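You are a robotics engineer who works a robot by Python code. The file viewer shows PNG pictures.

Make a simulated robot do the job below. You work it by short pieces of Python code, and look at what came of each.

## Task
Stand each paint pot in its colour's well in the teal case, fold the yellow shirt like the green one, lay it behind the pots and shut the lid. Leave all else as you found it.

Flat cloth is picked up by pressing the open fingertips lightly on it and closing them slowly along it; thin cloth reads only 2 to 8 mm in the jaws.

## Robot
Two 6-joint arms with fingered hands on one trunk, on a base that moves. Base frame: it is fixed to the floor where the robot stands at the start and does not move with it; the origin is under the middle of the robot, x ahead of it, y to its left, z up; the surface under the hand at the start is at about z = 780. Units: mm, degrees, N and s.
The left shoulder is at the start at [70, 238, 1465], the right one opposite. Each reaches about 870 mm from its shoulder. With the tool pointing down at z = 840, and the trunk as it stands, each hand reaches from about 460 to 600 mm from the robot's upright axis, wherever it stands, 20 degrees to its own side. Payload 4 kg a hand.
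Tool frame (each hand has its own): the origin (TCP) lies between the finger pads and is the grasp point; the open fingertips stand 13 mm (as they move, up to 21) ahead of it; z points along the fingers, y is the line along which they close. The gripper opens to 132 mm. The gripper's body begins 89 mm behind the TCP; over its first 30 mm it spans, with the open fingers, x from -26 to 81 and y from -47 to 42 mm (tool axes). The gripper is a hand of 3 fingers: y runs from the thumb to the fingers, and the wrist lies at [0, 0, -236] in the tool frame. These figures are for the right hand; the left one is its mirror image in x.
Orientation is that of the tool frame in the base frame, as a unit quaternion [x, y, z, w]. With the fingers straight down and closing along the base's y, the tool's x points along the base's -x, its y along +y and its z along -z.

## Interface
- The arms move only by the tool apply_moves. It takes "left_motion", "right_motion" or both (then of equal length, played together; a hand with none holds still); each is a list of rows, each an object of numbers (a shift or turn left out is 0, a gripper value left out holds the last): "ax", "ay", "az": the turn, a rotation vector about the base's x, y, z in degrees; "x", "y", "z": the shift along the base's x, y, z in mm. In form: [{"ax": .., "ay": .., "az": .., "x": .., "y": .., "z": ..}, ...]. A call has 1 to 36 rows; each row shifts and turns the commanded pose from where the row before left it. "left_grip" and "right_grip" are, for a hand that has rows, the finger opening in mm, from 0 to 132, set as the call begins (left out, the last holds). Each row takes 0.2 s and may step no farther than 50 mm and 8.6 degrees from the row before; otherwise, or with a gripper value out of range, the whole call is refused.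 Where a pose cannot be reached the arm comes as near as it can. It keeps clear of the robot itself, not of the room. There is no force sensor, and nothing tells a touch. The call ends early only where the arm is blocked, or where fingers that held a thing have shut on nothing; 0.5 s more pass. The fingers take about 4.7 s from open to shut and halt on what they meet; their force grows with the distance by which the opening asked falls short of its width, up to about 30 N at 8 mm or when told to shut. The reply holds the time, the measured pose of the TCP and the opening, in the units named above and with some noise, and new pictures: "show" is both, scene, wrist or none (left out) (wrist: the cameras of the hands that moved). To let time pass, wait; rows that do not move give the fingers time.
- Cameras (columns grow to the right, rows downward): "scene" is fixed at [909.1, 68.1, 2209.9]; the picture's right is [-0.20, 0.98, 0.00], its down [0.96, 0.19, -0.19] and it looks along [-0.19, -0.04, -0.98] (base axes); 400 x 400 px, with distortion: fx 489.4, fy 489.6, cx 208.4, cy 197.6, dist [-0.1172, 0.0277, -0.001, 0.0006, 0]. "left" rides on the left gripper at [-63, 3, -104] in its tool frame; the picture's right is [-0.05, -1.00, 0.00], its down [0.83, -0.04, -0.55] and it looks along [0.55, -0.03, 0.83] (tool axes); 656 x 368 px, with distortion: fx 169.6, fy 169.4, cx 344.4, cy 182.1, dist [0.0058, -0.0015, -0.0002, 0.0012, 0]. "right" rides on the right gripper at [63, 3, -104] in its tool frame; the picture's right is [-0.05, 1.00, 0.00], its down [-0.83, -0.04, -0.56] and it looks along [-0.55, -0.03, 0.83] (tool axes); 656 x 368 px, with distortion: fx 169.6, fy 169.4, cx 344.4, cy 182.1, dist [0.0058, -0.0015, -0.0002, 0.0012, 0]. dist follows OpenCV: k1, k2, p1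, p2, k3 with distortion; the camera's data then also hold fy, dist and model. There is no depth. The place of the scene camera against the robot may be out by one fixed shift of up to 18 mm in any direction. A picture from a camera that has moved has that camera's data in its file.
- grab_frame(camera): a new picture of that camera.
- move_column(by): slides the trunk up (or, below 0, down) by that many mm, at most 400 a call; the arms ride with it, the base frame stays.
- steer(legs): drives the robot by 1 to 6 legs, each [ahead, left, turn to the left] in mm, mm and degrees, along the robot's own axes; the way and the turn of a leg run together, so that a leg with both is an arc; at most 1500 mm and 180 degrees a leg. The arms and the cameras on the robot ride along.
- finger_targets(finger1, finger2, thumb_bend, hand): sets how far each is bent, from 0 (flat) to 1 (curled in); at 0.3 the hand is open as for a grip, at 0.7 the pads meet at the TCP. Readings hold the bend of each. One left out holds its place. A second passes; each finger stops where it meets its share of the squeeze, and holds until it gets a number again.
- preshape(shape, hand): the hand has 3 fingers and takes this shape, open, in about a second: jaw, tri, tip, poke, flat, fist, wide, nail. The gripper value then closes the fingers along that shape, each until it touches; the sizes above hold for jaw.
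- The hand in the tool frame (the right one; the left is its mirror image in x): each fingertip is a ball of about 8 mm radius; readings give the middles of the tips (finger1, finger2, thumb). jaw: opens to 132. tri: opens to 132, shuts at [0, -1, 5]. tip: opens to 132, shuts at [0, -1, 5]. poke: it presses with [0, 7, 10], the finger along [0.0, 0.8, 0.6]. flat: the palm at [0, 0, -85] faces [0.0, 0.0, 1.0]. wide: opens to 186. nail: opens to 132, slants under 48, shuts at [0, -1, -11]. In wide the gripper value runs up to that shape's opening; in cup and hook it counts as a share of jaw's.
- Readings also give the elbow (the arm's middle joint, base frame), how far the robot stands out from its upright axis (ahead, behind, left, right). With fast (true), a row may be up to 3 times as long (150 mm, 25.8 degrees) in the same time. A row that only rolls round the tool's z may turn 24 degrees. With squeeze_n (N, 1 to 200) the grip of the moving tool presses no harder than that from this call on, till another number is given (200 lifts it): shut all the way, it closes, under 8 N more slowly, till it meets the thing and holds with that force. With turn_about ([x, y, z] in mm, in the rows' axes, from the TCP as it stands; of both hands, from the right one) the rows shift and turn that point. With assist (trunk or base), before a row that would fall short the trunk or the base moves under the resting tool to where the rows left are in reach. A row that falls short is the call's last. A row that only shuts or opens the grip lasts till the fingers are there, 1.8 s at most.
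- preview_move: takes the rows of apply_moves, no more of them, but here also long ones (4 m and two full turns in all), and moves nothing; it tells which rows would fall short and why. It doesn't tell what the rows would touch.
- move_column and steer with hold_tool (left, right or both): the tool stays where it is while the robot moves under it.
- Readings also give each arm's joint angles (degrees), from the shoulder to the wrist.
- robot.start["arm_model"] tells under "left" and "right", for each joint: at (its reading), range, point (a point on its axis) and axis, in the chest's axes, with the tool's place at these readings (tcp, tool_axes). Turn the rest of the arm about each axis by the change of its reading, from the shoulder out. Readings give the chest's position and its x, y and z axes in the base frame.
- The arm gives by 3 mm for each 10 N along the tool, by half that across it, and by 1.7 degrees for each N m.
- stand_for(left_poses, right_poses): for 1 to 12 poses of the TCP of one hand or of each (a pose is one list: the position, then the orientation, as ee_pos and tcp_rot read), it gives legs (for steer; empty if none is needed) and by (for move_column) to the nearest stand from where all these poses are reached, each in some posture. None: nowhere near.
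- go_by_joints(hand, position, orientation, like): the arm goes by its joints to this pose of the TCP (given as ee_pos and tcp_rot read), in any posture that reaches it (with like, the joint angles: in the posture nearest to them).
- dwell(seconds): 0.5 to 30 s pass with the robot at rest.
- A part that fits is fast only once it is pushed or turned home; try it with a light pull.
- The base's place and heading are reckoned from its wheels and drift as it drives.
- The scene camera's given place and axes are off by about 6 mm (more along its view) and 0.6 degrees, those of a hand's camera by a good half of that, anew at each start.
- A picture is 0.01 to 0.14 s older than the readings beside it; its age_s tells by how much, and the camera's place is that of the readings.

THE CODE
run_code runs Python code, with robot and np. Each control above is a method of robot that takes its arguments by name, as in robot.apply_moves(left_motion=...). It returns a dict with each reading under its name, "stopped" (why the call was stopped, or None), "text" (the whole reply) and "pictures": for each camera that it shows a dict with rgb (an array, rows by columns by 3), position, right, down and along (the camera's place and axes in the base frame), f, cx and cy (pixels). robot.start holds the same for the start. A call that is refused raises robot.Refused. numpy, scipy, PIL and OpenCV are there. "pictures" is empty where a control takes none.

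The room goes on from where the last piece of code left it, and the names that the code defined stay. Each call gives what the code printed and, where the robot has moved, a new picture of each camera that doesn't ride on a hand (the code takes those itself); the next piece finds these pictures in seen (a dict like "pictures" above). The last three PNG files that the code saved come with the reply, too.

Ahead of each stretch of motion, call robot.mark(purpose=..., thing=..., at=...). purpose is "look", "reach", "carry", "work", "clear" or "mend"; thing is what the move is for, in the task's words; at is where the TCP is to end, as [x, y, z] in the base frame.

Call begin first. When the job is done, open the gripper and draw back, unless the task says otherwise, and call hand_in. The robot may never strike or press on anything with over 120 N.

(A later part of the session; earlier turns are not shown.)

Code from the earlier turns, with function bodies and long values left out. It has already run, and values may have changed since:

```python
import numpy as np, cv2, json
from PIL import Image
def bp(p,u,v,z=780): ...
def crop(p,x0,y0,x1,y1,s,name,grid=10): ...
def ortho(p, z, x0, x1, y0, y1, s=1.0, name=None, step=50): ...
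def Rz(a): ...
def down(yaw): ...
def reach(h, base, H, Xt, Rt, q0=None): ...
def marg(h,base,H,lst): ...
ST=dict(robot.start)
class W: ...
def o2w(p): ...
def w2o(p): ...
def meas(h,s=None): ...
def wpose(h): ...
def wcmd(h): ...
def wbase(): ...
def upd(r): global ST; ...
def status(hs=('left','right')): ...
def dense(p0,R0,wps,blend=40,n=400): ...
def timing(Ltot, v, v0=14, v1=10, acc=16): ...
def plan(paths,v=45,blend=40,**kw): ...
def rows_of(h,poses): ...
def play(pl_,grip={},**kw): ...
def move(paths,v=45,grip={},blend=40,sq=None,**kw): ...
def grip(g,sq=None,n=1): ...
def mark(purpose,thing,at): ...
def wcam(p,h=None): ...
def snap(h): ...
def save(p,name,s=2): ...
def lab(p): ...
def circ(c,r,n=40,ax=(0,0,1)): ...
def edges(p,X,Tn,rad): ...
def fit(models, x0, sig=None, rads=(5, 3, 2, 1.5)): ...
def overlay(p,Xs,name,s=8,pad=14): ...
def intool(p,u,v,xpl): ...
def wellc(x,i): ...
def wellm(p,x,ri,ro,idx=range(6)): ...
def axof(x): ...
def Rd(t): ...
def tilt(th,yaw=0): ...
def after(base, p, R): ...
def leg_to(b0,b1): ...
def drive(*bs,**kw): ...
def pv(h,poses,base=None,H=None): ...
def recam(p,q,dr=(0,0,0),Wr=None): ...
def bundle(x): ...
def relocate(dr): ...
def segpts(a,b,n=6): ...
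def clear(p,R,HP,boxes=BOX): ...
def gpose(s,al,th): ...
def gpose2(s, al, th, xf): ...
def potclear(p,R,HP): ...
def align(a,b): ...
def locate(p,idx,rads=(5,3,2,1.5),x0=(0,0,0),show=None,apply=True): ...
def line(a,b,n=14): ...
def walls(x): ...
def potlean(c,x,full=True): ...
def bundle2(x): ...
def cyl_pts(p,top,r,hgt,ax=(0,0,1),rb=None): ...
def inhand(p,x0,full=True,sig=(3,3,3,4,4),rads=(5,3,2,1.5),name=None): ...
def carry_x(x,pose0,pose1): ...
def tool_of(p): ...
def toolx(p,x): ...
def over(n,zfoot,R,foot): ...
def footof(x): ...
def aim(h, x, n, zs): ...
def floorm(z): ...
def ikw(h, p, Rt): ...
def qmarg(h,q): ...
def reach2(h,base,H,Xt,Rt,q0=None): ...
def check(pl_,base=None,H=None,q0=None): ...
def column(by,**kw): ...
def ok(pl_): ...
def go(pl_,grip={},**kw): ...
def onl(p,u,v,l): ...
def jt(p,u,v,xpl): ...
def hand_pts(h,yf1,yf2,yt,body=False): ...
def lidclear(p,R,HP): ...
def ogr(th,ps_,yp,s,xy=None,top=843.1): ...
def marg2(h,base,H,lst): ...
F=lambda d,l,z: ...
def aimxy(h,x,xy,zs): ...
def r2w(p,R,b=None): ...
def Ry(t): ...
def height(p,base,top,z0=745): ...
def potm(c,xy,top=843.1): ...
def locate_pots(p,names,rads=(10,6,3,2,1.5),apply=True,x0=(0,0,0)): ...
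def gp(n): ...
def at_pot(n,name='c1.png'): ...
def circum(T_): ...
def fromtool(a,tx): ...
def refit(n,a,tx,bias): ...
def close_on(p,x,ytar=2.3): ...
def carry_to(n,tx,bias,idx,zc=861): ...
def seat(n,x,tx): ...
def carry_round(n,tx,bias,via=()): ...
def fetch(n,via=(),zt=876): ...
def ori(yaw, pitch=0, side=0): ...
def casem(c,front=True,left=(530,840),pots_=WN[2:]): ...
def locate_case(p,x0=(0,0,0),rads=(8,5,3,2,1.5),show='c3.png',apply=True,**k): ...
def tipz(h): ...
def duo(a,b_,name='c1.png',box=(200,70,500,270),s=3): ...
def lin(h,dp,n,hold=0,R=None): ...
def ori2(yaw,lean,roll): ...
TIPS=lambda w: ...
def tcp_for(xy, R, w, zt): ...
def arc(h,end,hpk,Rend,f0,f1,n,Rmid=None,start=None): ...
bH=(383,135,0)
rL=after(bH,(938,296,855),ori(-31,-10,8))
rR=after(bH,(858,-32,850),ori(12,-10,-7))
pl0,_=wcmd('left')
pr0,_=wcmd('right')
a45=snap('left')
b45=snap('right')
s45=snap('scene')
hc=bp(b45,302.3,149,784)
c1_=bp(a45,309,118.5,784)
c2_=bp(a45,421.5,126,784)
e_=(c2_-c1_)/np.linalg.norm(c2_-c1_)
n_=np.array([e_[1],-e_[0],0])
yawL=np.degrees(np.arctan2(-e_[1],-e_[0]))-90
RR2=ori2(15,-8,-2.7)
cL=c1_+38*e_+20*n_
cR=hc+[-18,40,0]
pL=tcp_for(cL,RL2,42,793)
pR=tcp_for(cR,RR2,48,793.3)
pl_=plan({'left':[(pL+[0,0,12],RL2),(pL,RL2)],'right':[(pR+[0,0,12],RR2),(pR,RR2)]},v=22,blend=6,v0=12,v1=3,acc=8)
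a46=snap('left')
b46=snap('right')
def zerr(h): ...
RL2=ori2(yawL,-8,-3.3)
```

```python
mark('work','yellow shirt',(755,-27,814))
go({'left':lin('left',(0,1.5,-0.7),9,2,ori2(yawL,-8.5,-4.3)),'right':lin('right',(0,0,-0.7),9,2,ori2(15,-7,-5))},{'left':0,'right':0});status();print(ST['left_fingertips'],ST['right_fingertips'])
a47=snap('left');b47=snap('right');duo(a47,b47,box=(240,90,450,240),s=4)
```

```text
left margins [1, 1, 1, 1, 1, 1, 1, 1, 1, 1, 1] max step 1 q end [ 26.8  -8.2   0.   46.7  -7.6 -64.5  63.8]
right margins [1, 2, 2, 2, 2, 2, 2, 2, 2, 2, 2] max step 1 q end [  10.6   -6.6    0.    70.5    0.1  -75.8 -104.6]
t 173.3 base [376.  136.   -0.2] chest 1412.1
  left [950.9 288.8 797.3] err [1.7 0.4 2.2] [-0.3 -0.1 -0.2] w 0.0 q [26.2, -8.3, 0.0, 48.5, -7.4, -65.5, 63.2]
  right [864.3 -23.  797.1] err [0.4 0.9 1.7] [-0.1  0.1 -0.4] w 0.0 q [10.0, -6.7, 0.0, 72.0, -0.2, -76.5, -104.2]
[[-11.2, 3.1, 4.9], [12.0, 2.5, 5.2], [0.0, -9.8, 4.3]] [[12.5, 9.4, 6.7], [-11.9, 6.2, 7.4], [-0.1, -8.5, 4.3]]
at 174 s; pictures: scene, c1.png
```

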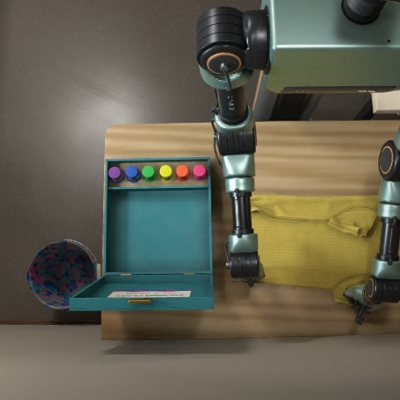

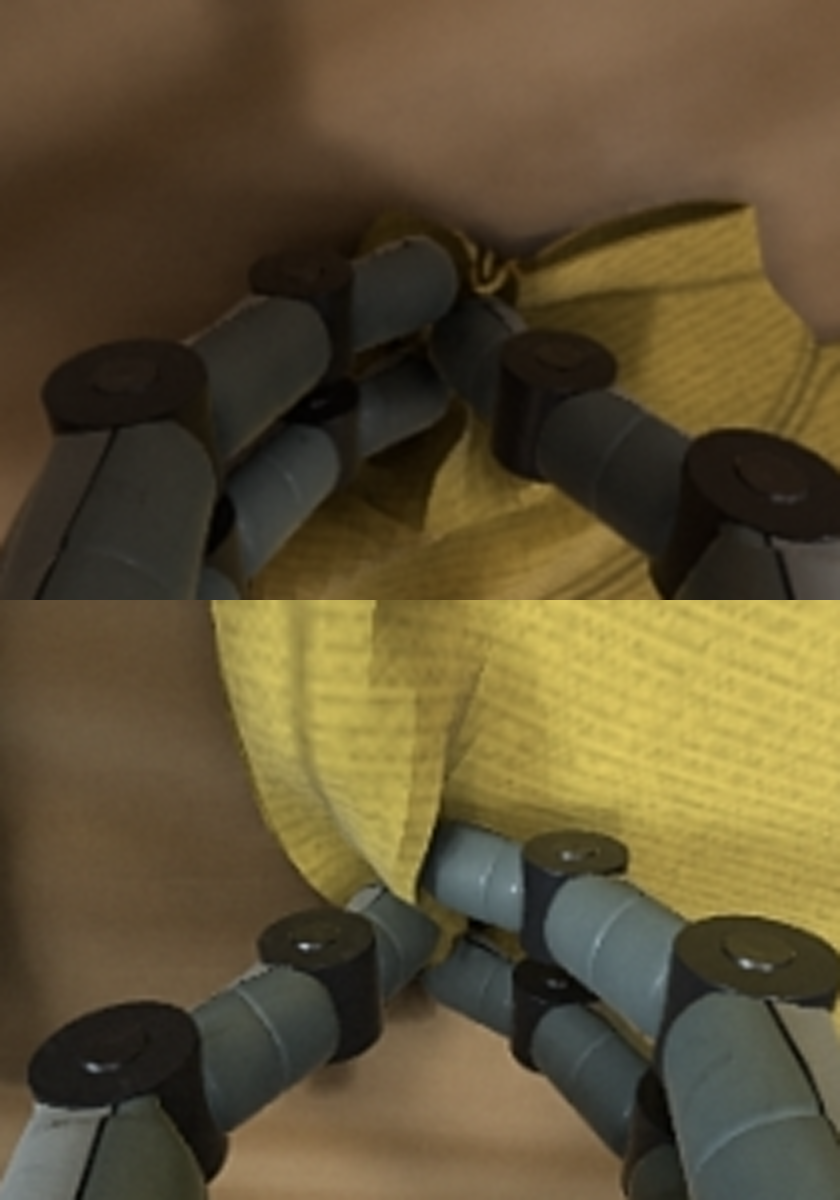

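```python
s47=snap('scene');ortho(s47,786,500,1060,-140,480,1.6,'c3.png');save(a47,'c1.png');save(b47,'c2.png')
```

```text
at 174 s; pictures: c3.png, c1.png, c2.png
```

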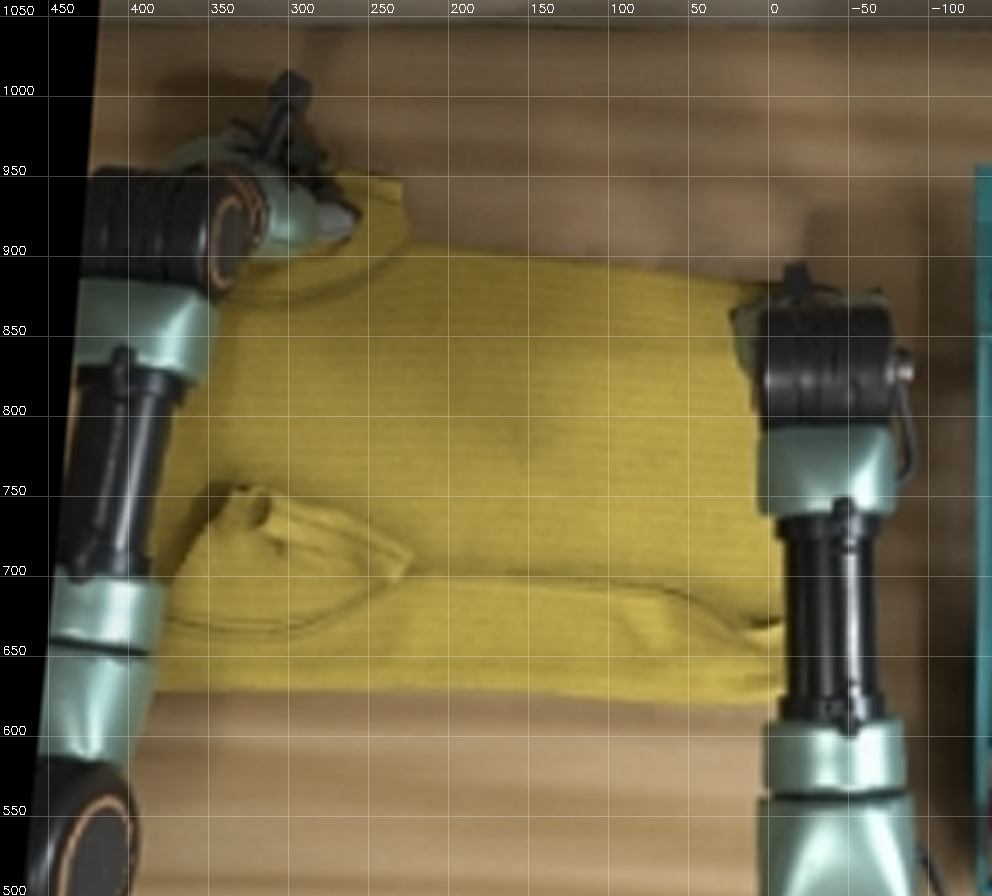

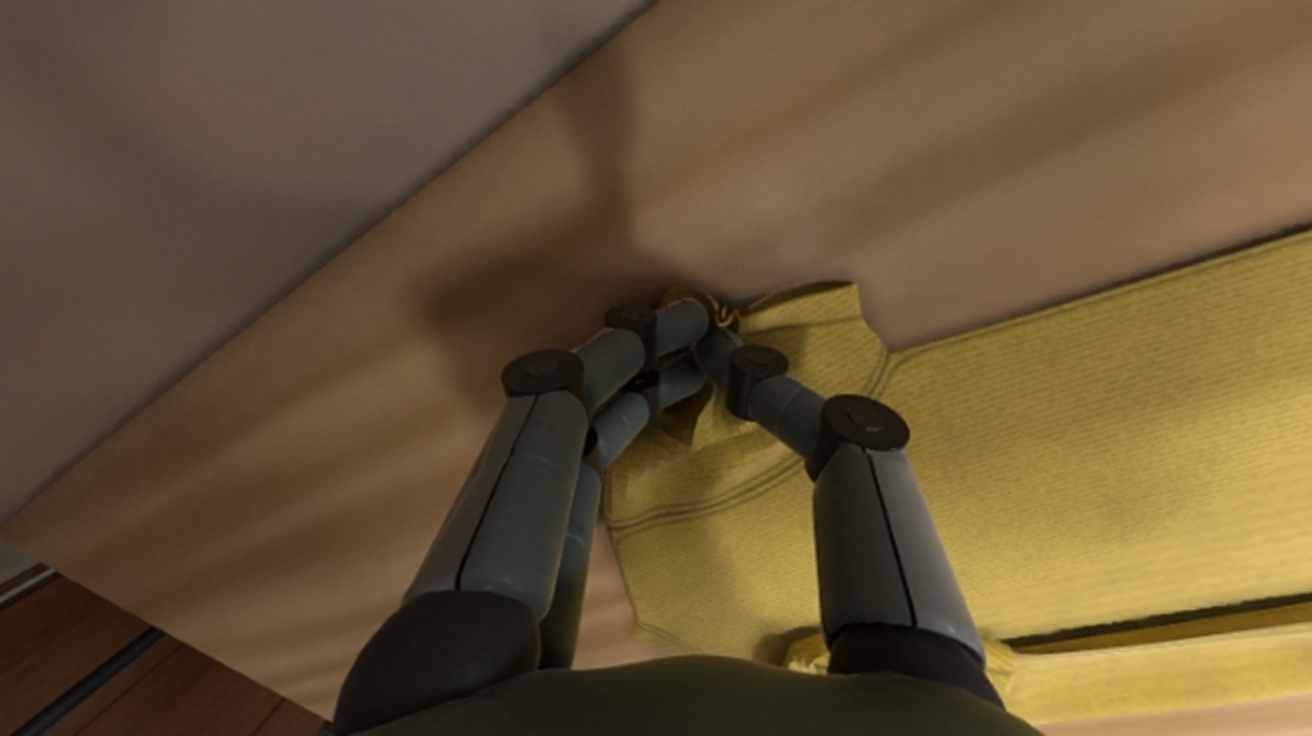

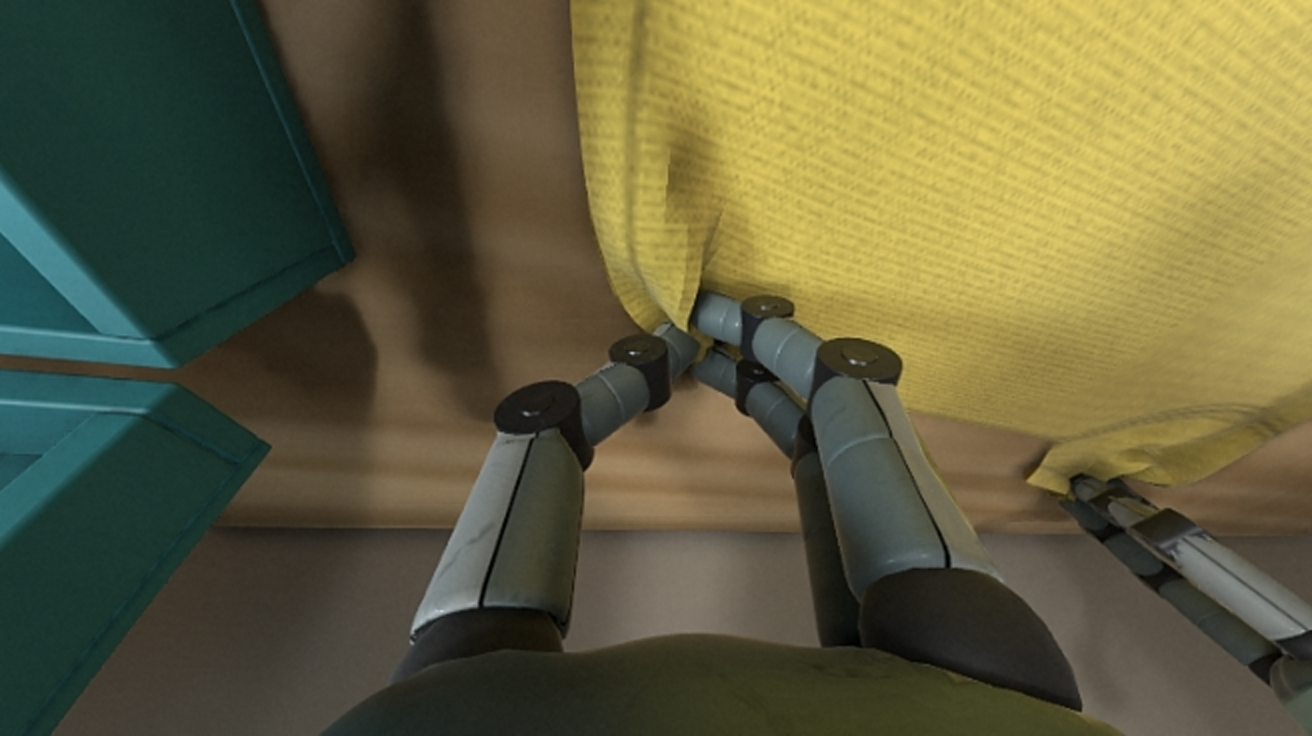

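```python
status()
import inspect
```

```text
t 173.3 base [376.  136.   -0.2] chest 1412.1
  left [950.9 288.8 797.3] err [1.7 0.4 2.2] [-0.3 -0.1 -0.2] w 0.0 q [26.2, -8.3, 0.0, 48.5, -7.4, -65.5, 63.2]
  right [864.3 -23.  797.1] err [0.4 0.9 1.7] [-0.1  0.1 -0.4] w 0.0 q [10.0, -6.7, 0.0, 72.0, -0.2, -76.5, -104.2]
at 174 s; pictures: none, as the robot has not moved
```

```python
status()
sc=snap('scene'); ortho(sc,784,380,1060,-480,800,1.0,'c1.png')
a=snap('left'); b=snap('right'); Image.fromarray(np.vstack([cv2.resize(a['rgb'],None,fx=1.5,fy=1.5),cv2.resize(b['rgb'],None,fx=1.5,fy=1.5)])).save('c2.png')
crop(sc,60,60,400,330,3,'c3.png',grid=20)
```

```text
t 173.3 base [376.  136.   -0.2] chest 1412.1
  left [950.9 288.8 797.3] err [1.7 0.4 2.2] [-0.3 -0.1 -0.2] w 0.0 q [26.2, -8.3, 0.0, 48.5, -7.4, -65.5, 63.2]
  right [864.3 -23.  797.1] err [0.4 0.9 1.7] [-0.1  0.1 -0.4] w 0.0 q [10.0, -6.7, 0.0, 72.0, -0.2, -76.5, -104.2]
at 174 s; pictures: c1.png, c2.png, c3.png
```

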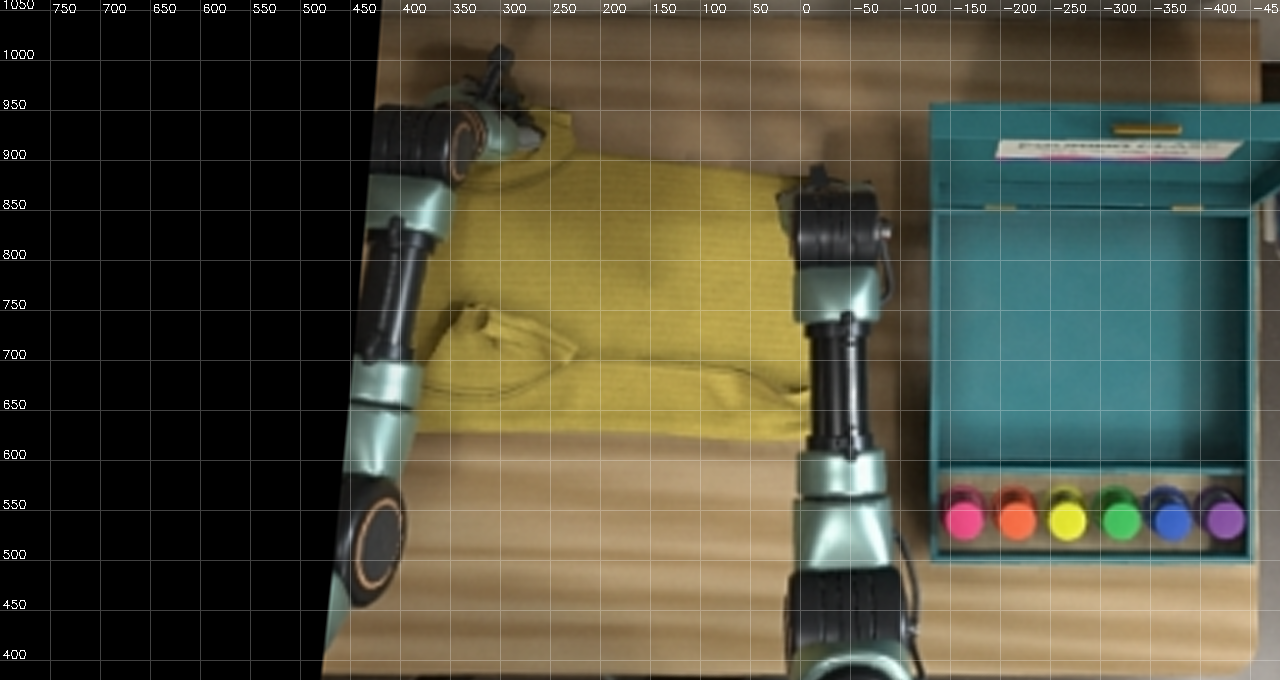

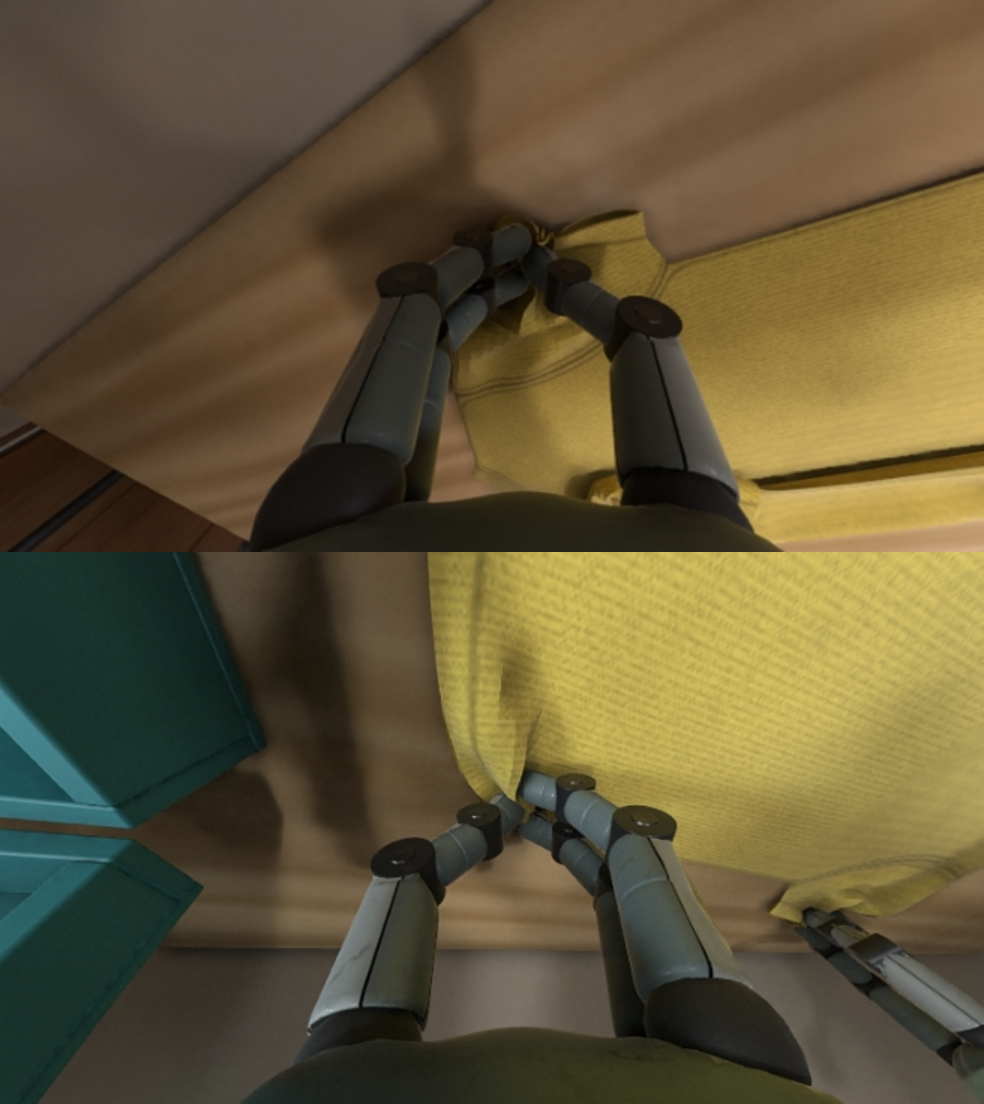

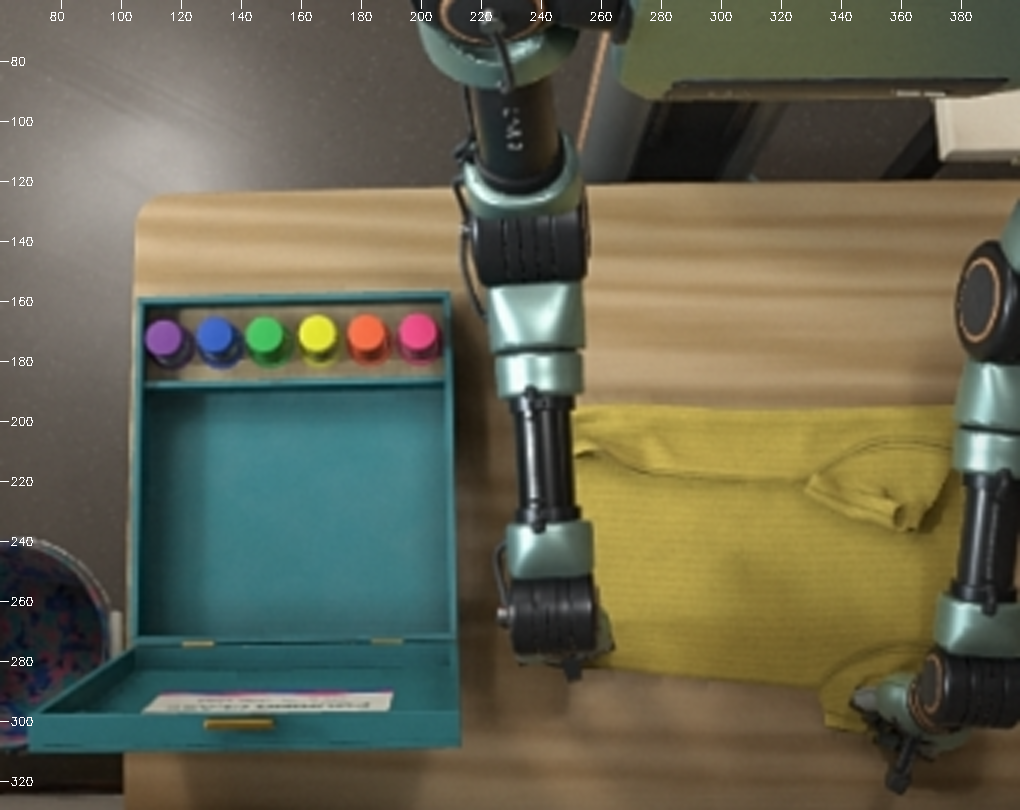

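```python
mark('work','yellow shirt',(695,288,820))
pl=plan({'left':[((935,289,838),ori(-32,-9,5)),((895,290,882),ori(-30,-12,10)),((835,288,903),ori(-25,-20,14))],
         'right':[((857,-24,816),ori(14,-9,-6)),((843,-26,831),ori(11,-14,-8)),((822,-27,838),ori(8,-19,-10))]},v=20,blend=30)
print(len(pl['left']))
go(pl); status()
sc=snap('scene'); ortho(sc,784,500,1060,-200,480,1.5,'c1.png')
a=snap('left'); b=snap('right'); Image.fromarray(np.vstack([cv2.resize(a['rgb'],None,fx=1.5,fy=1.5),cv2.resize(b['rgb'],None,fx=1.5,fy=1.5)])).save('c2.png')
```

```text
10
left margins [1, 1, 2, 2, 2, 3, 3, 3, 3, 3] max step 7 q end [ -6.6  -6.    0.  106.6   8.7 -80.7  61.1]
right margins [2, 2, 1, 1, 2, 2, 2, 2, 2, 3] max step 4 q end [  -8.    -6.5    0.    97.     4.6  -70.5 -102.6]
t 176.3 base [376.  136.   -0.2] chest 1412.1
  left [836.4 288.7 903.2] err [1.4 0.7 0.2] [ 0.   0.1 -0.1] w 0.0 q [-6.5, -6.1, 0.0, 107.0, 8.6, -81.3, 60.8]
  right [823.2 -26.4 838.4] err [1.2 0.6 0.4] [ 0.  -0.  -0.1] w 0.0 q [-8.5, -6.5, 0.0, 97.8, 4.5, -70.5, -102.5]
at 177 s; pictures: scene, c1.png, c2.png
```

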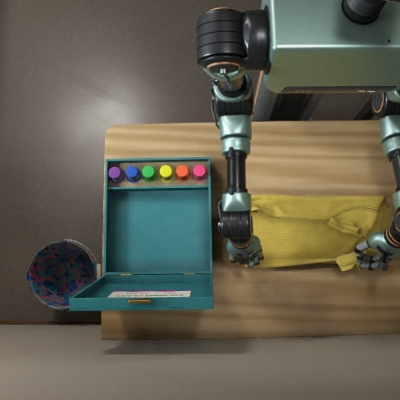

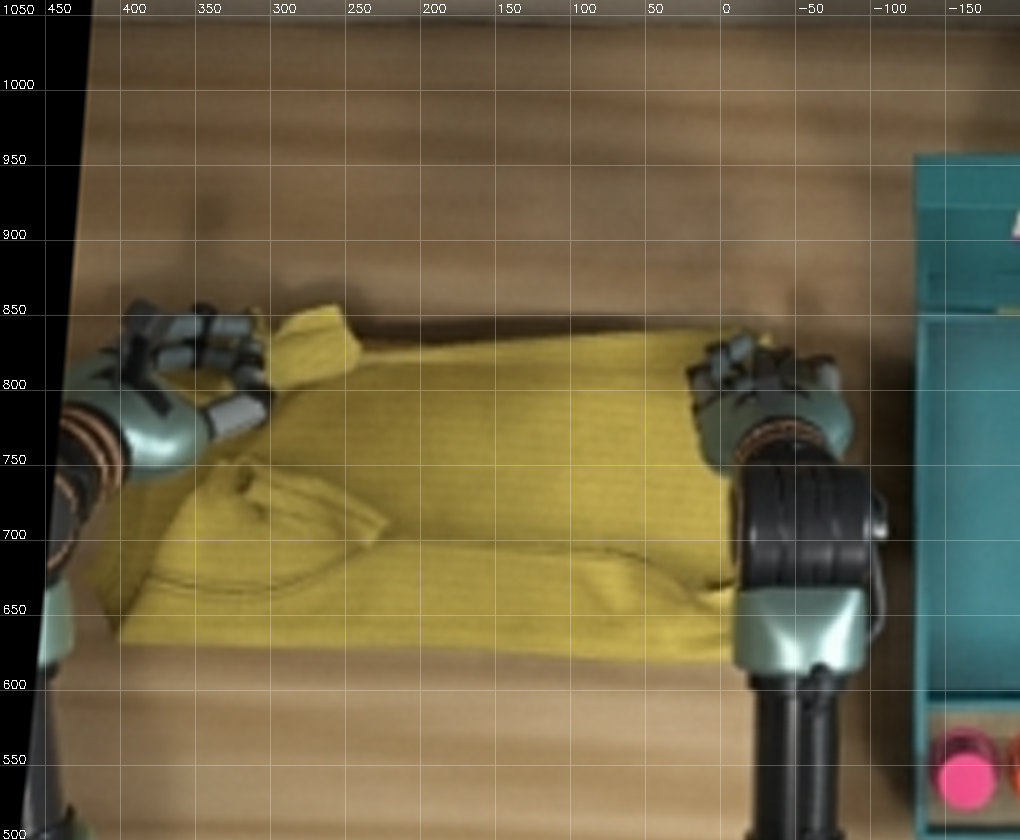

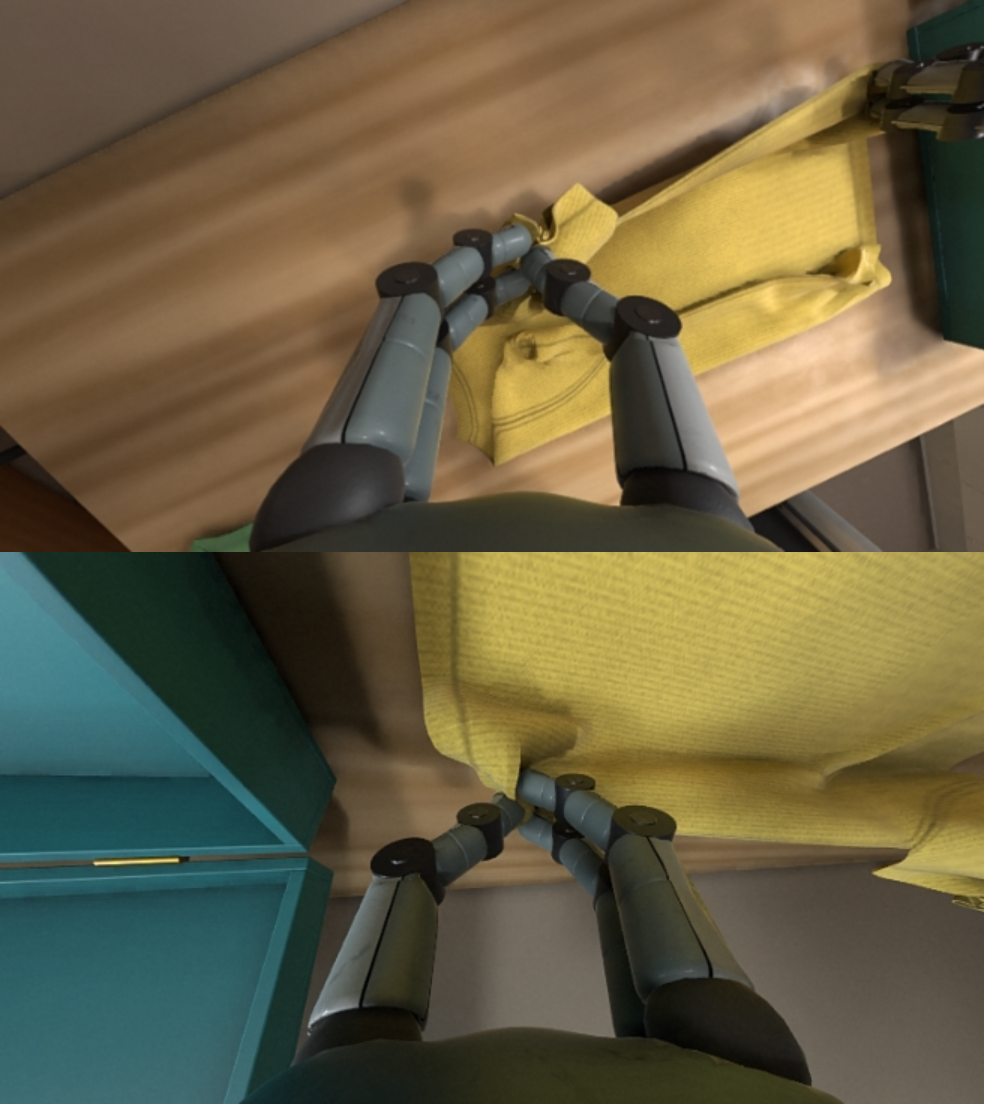

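```python
pl=plan({'left':[((790,288,900),ori(-23,-22,16)),((742,288,876),ori(-20,-25,18)),((702,288,830),ori(-20,-30,20))],
         'right':[((803,-27,837),ori(5,-25,-11)),((785,-27,830),ori(2,-31,-12)),((768,-27,817),ori(0,-37,-12))]},v=20,blend=30)
print(len(pl['left']))
go(pl); status()
sc=snap('scene'); ortho(sc,784,500,1060,-200,480,1.5,'c1.png')
a=snap('left'); b=snap('right'); Image.fromarray(np.vstack([cv2.resize(a['rgb'],None,fx=1.5,fy=1.5),cv2.resize(b['rgb'],None,fx=1.5,fy=1.5)])).save('c2.png')
```

```text
9
left margins [3, 4, 4, 5, 6, 6, 7, 8, 8] max step 5 q end [-34.1  -1.    0.  109.5  26.3 -48.9  51.3]
right margins [3, 3, 3, 3, 3, 4, 4, 4, 4] max step 4 q end [ -26.2   -5.2    0.   100.9   15.3  -39.9 -106.7]
t 179.4 base [376.  136.   -0.2] chest 1412.1
  left [703.2 288.3 830.2] err [1.2 0.3 0.2] [0.1 0.1 0.2] w 0.0 q [-34.0, -1.2, 0.0, 109.7, 25.8, -49.2, 51.5]
  right [768.4 -26.6 817.5] err [0.4 0.4 0.5] [-0.  -0.2  0.1] w 0.0 q [-26.5, -5.2, 0.0, 101.4, 15.4, -39.6, -106.8]
at 180 s; pictures: scene, c1.png, c2.png
```

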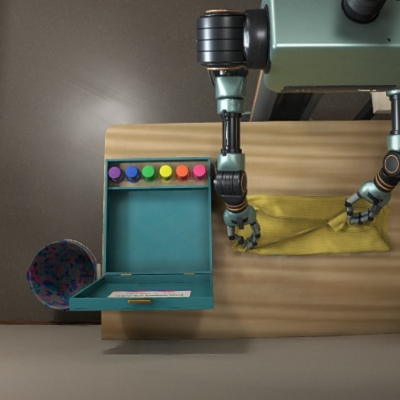

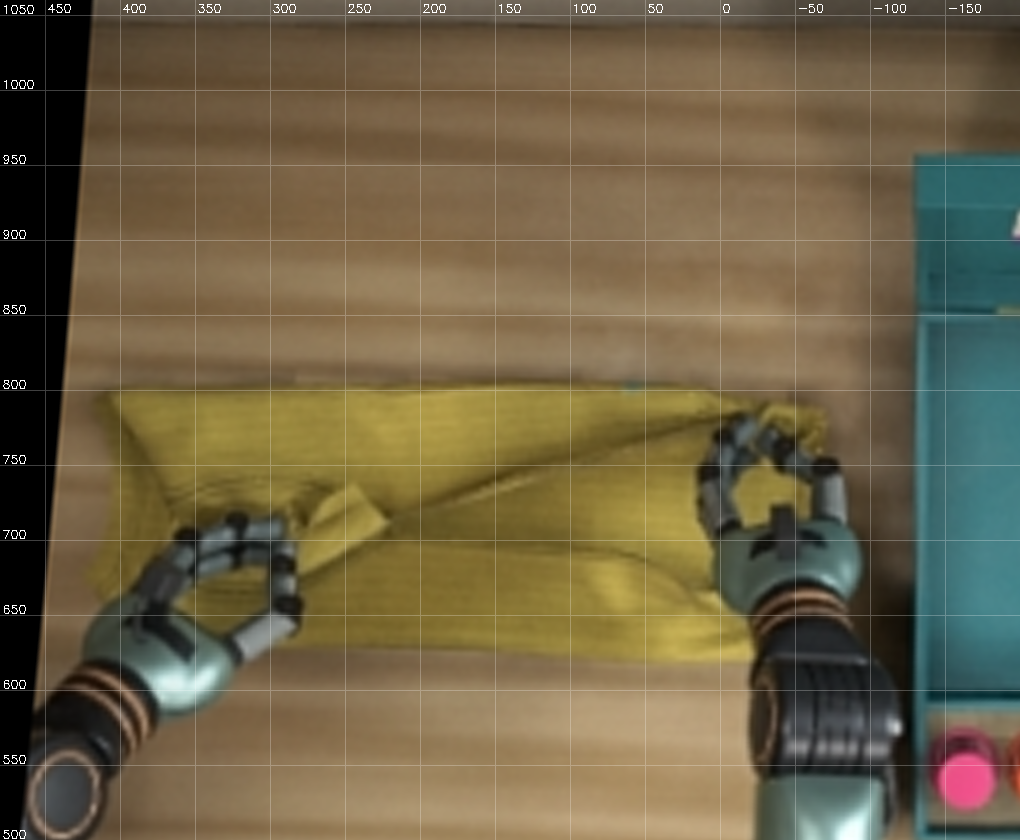

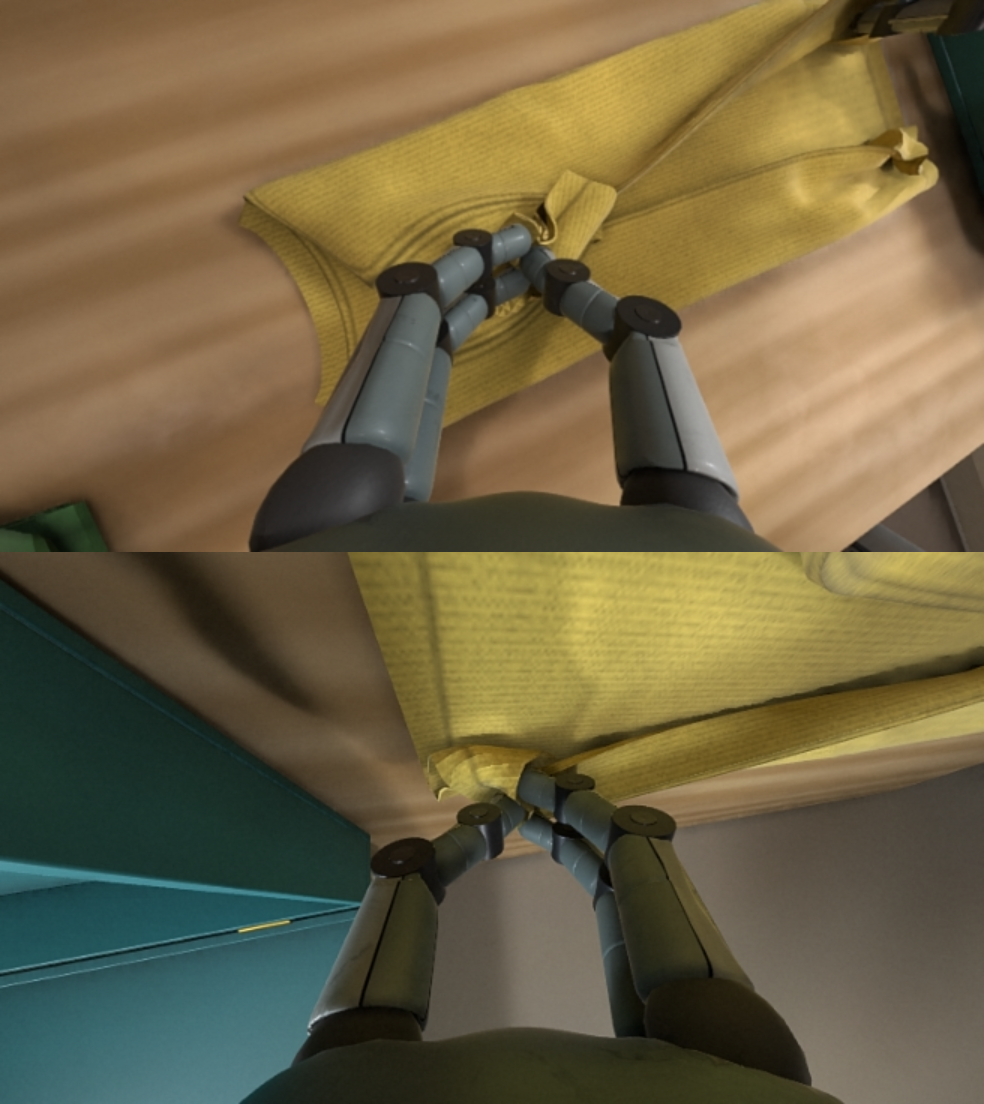

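```python
pl=plan({'left':[((718,289,831),ori(-20,-30,20)),((728,290,822),ori(-20,-32,20))],
         'right':[((769,-27,816),ori(0,-39,-12)),((769,-27,814),ori(0,-41,-12))]},v=9,blend=10)
print(len(pl['left']))
go(pl); status()
sc=snap('scene'); ortho(sc,784,500,1060,-200,480,1.5,'c1.png')
a=snap('left'); b=snap('right'); Image.fromarray(np.vstack([cv2.resize(a['rgb'],None,fx=1.5,fy=1.5),cv2.resize(b['rgb'],None,fx=1.5,fy=1.5)])).save('c2.png')
```

```text
4
left margins [8, 8, 8, 9] max step 1 q end [-30.1  -0.4   0.  105.1  27.6 -46.7  50.1]
right margins [4, 4, 4, 4] max step 1 q end [ -27.2   -5.     0.    99.    18.8  -33.3 -110.8]
t 181.4 base [376.  136.   -0.2] chest 1412.1
  left [729.1 290.1 822.7] err [1.1 0.1 0.7] [-0.1 -0.   0.3] w 0.0 q [-30.1, -0.7, 0.0, 105.4, 27.4, -46.8, 50.2]
  right [770.9 -26.5 814. ] err [1.9 0.5 0. ] [-0.1 -0.2  0.1] w 0.0 q [-27.2, -5.0, 0.0, 99.2, 18.8, -33.1, -110.9]
at 182 s; pictures: scene, c1.png, c2.png
```

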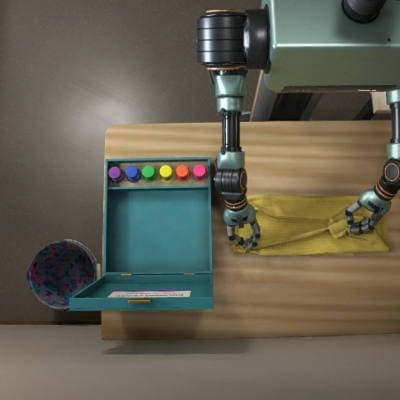

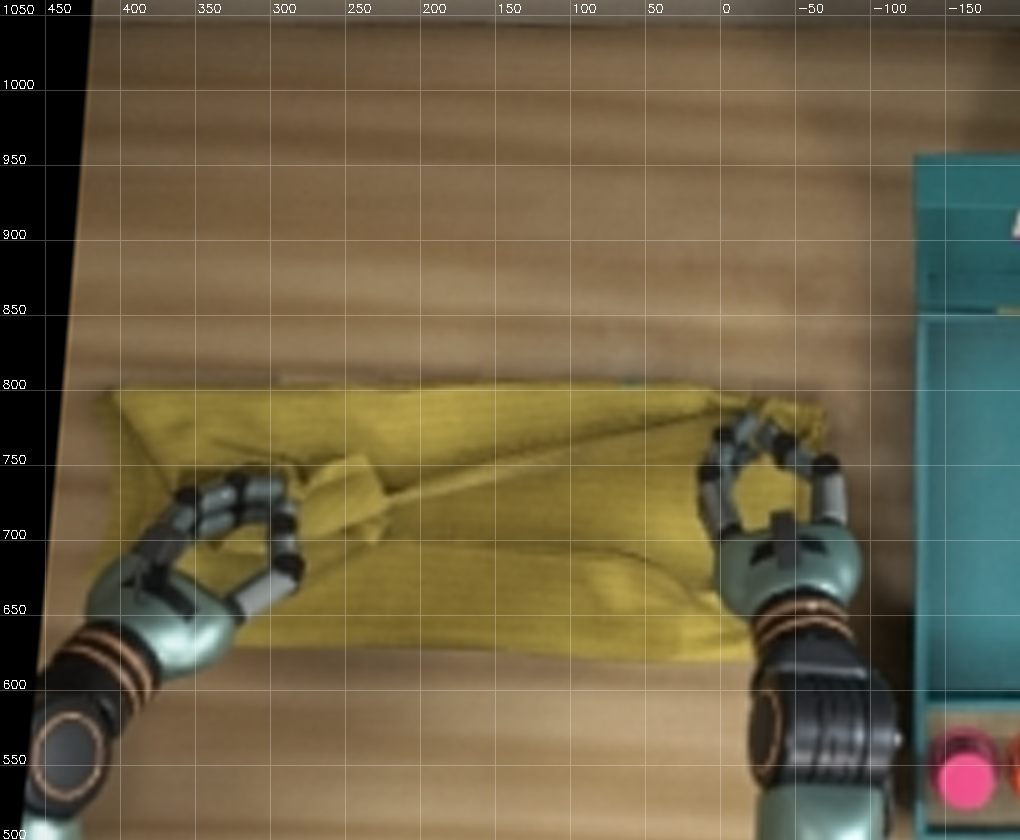

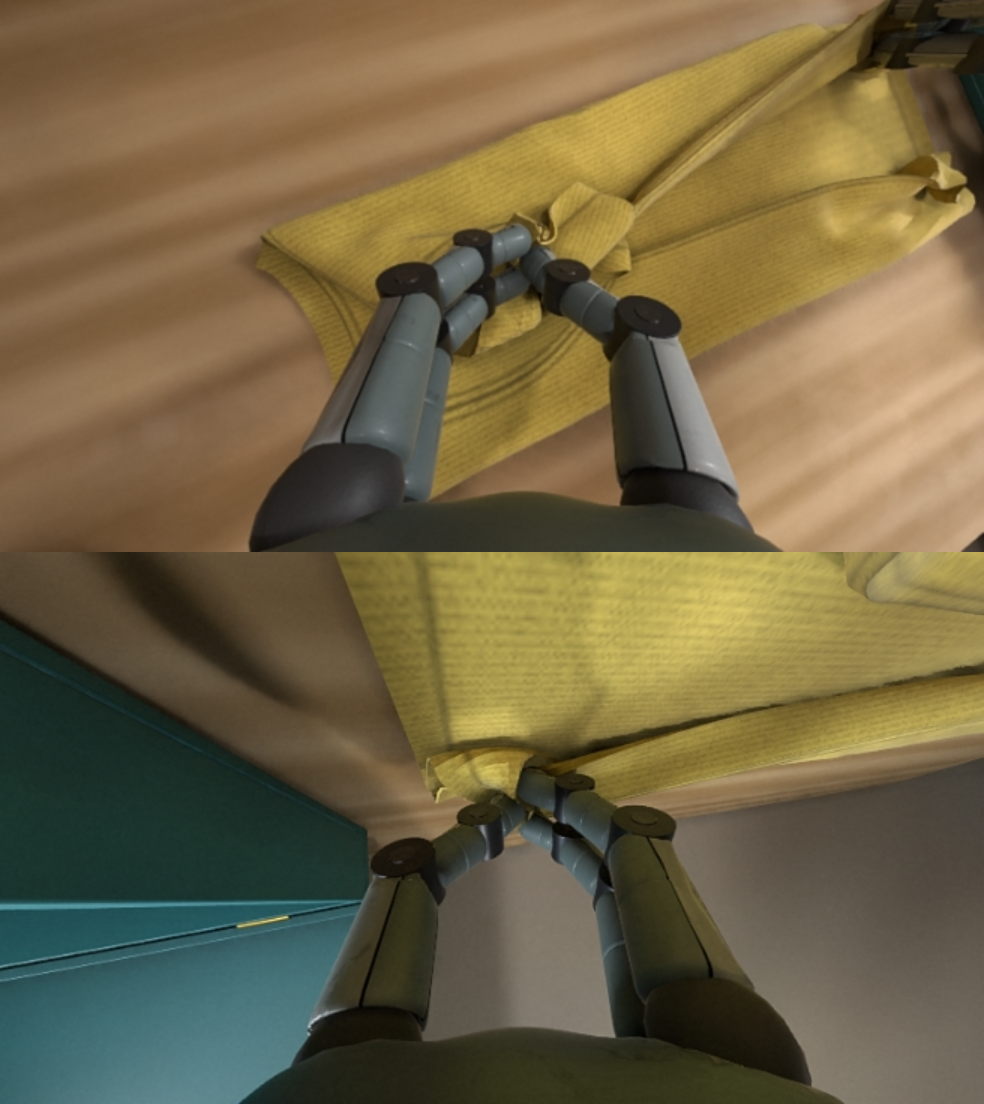

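```python
mark('mend','yellow shirt',(746,289,824))
pl=plan({'left':[((748,289,862),ori(-20,-27,18)),((792,288,893),ori(-23,-22,16)),((838,288,894),ori(-25,-18,13)),((878,289,870),ori(-28,-13,10))]},v=24,blend=30)
print(len(pl['left']))
go(pl); status()
sc=snap('scene'); ortho(sc,784,500,1060,-200,480,1.5,'c1.png')
a=snap('left'); b=snap('right'); Image.fromarray(np.vstack([cv2.resize(a['rgb'],None,fx=1.5,fy=1.5),cv2.resize(b['rgb'],None,fx=1.5,fy=1.5)])).save('c2.png')
```

```text
10
left margins [8, 7, 6, 5, 4, 3, 3, 2, 2, 2] max step 6 q end [  5.7  -6.8   0.   89.2   3.3 -82.   60.9]
t 184.1 base [376.  136.   -0.2] chest 1412.1
  left [879.5 289.  869.8] err [ 1.5  0.  -0.2] [-0.1  0.1  0.1] w 0.0 q [5.6, -6.9, 0.0, 89.5, 3.3, -82.1, 60.9]
  right [770.7 -26.4 814.1] err [1.7 0.6 0.1] [-0.1 -0.1  0.1] w 0.0 q [-27.4, -5.0, 0.0, 99.3, 18.9, -33.1, -110.9]
at 184 s; pictures: scene, c1.png, c2.png
```

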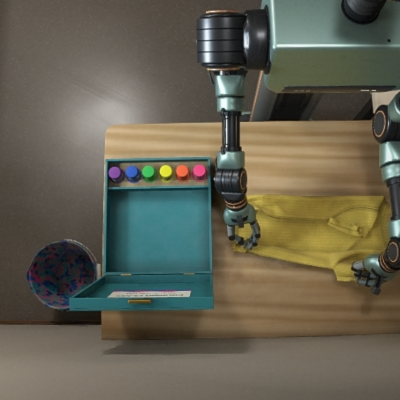

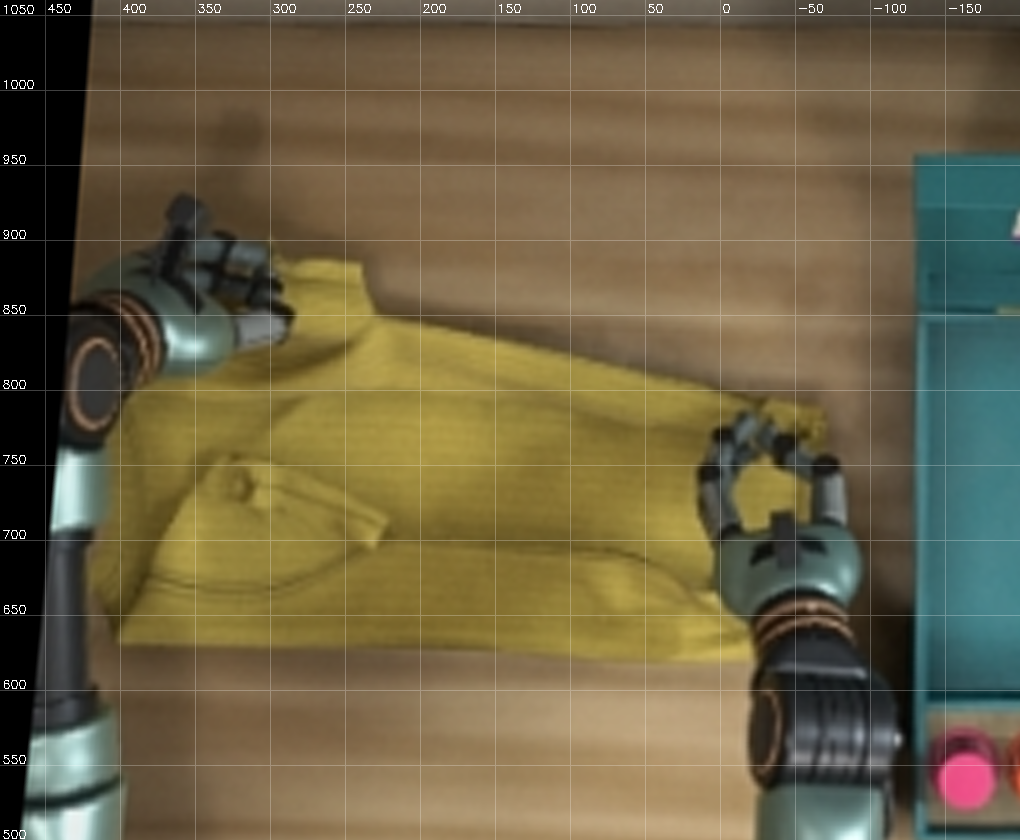

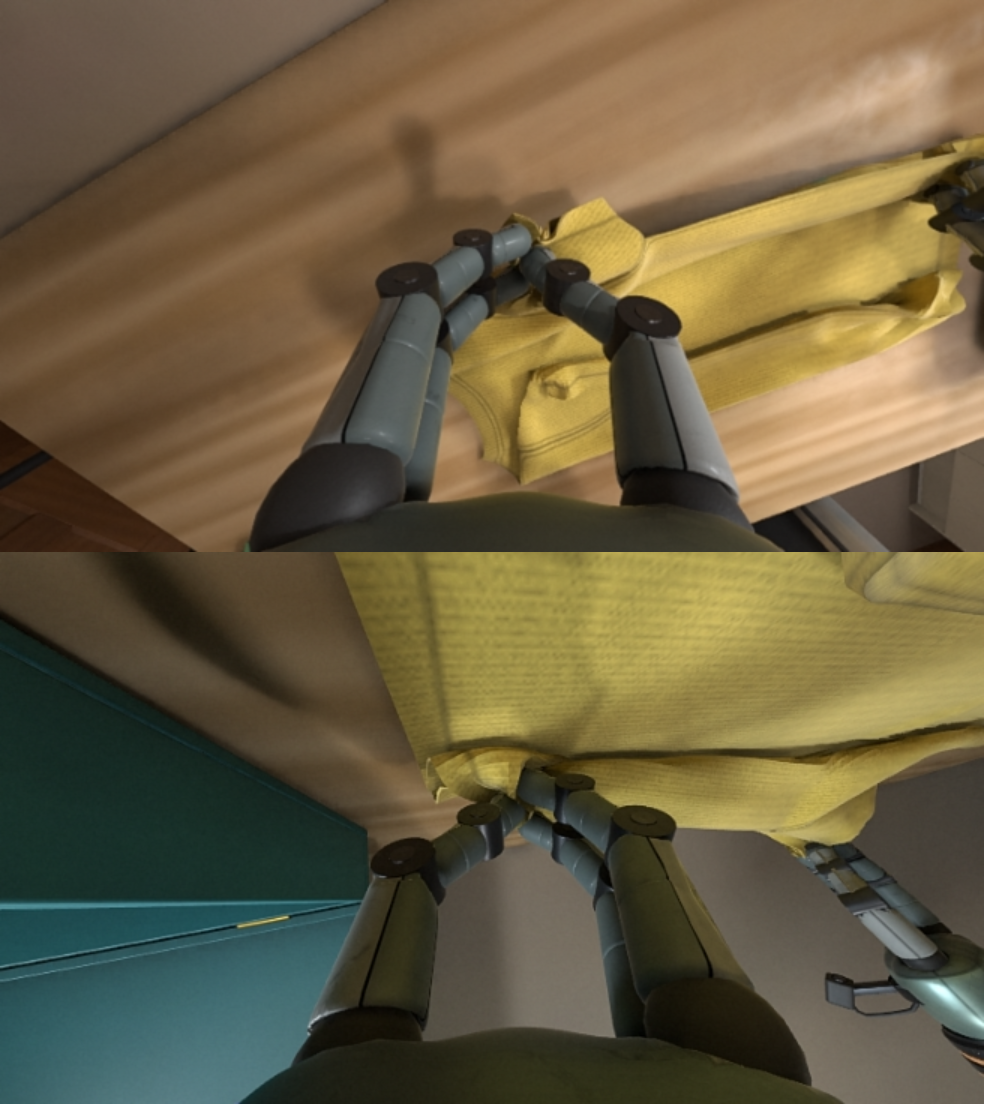

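```python
mark('work','yellow shirt',(750,289,824))
pl=plan({'left':[((850,289,876),ori(-26,-17,13)),((815,289,877),ori(-24,-22,15)),((778,289,860),ori(-21,-27,18)),((750,289,828),ori(-20,-32,20))]},v=20,blend=30)
print(len(pl['left']))
go(pl); status()
sc=snap('scene'); ortho(sc,784,500,1060,-200,480,1.5,'c1.png')
a=snap('left'); b=snap('right'); Image.fromarray(np.vstack([cv2.resize(a['rgb'],None,fx=1.5,fy=1.5),cv2.resize(b['rgb'],None,fx=1.5,fy=1.5)])).save('c2.png')
```

```text
9
left margins [3, 3, 4, 4, 5, 6, 7, 8, 8] max step 5 q end [-26.7  -0.6   0.  104.3  26.4 -49.   51.6]
t 186.3 base [376.  136.   -0.2] chest 1412.1
  left [750.5 289.9 828.3] err [0.5 0.9 0.3] [ 0.2 -0.   0.1] w 0.0 q [-26.8, -0.8, 0.0, 104.7, 26.1, -49.1, 51.5]
  right [770.4 -26.4 814.2] err [1.4 0.6 0.2] [-0.2 -0.1  0. ] w 0.0 q [-27.3, -5.0, 0.0, 99.3, 18.8, -33.2, -110.9]
at 186 s; pictures: scene, c1.png, c2.png
```

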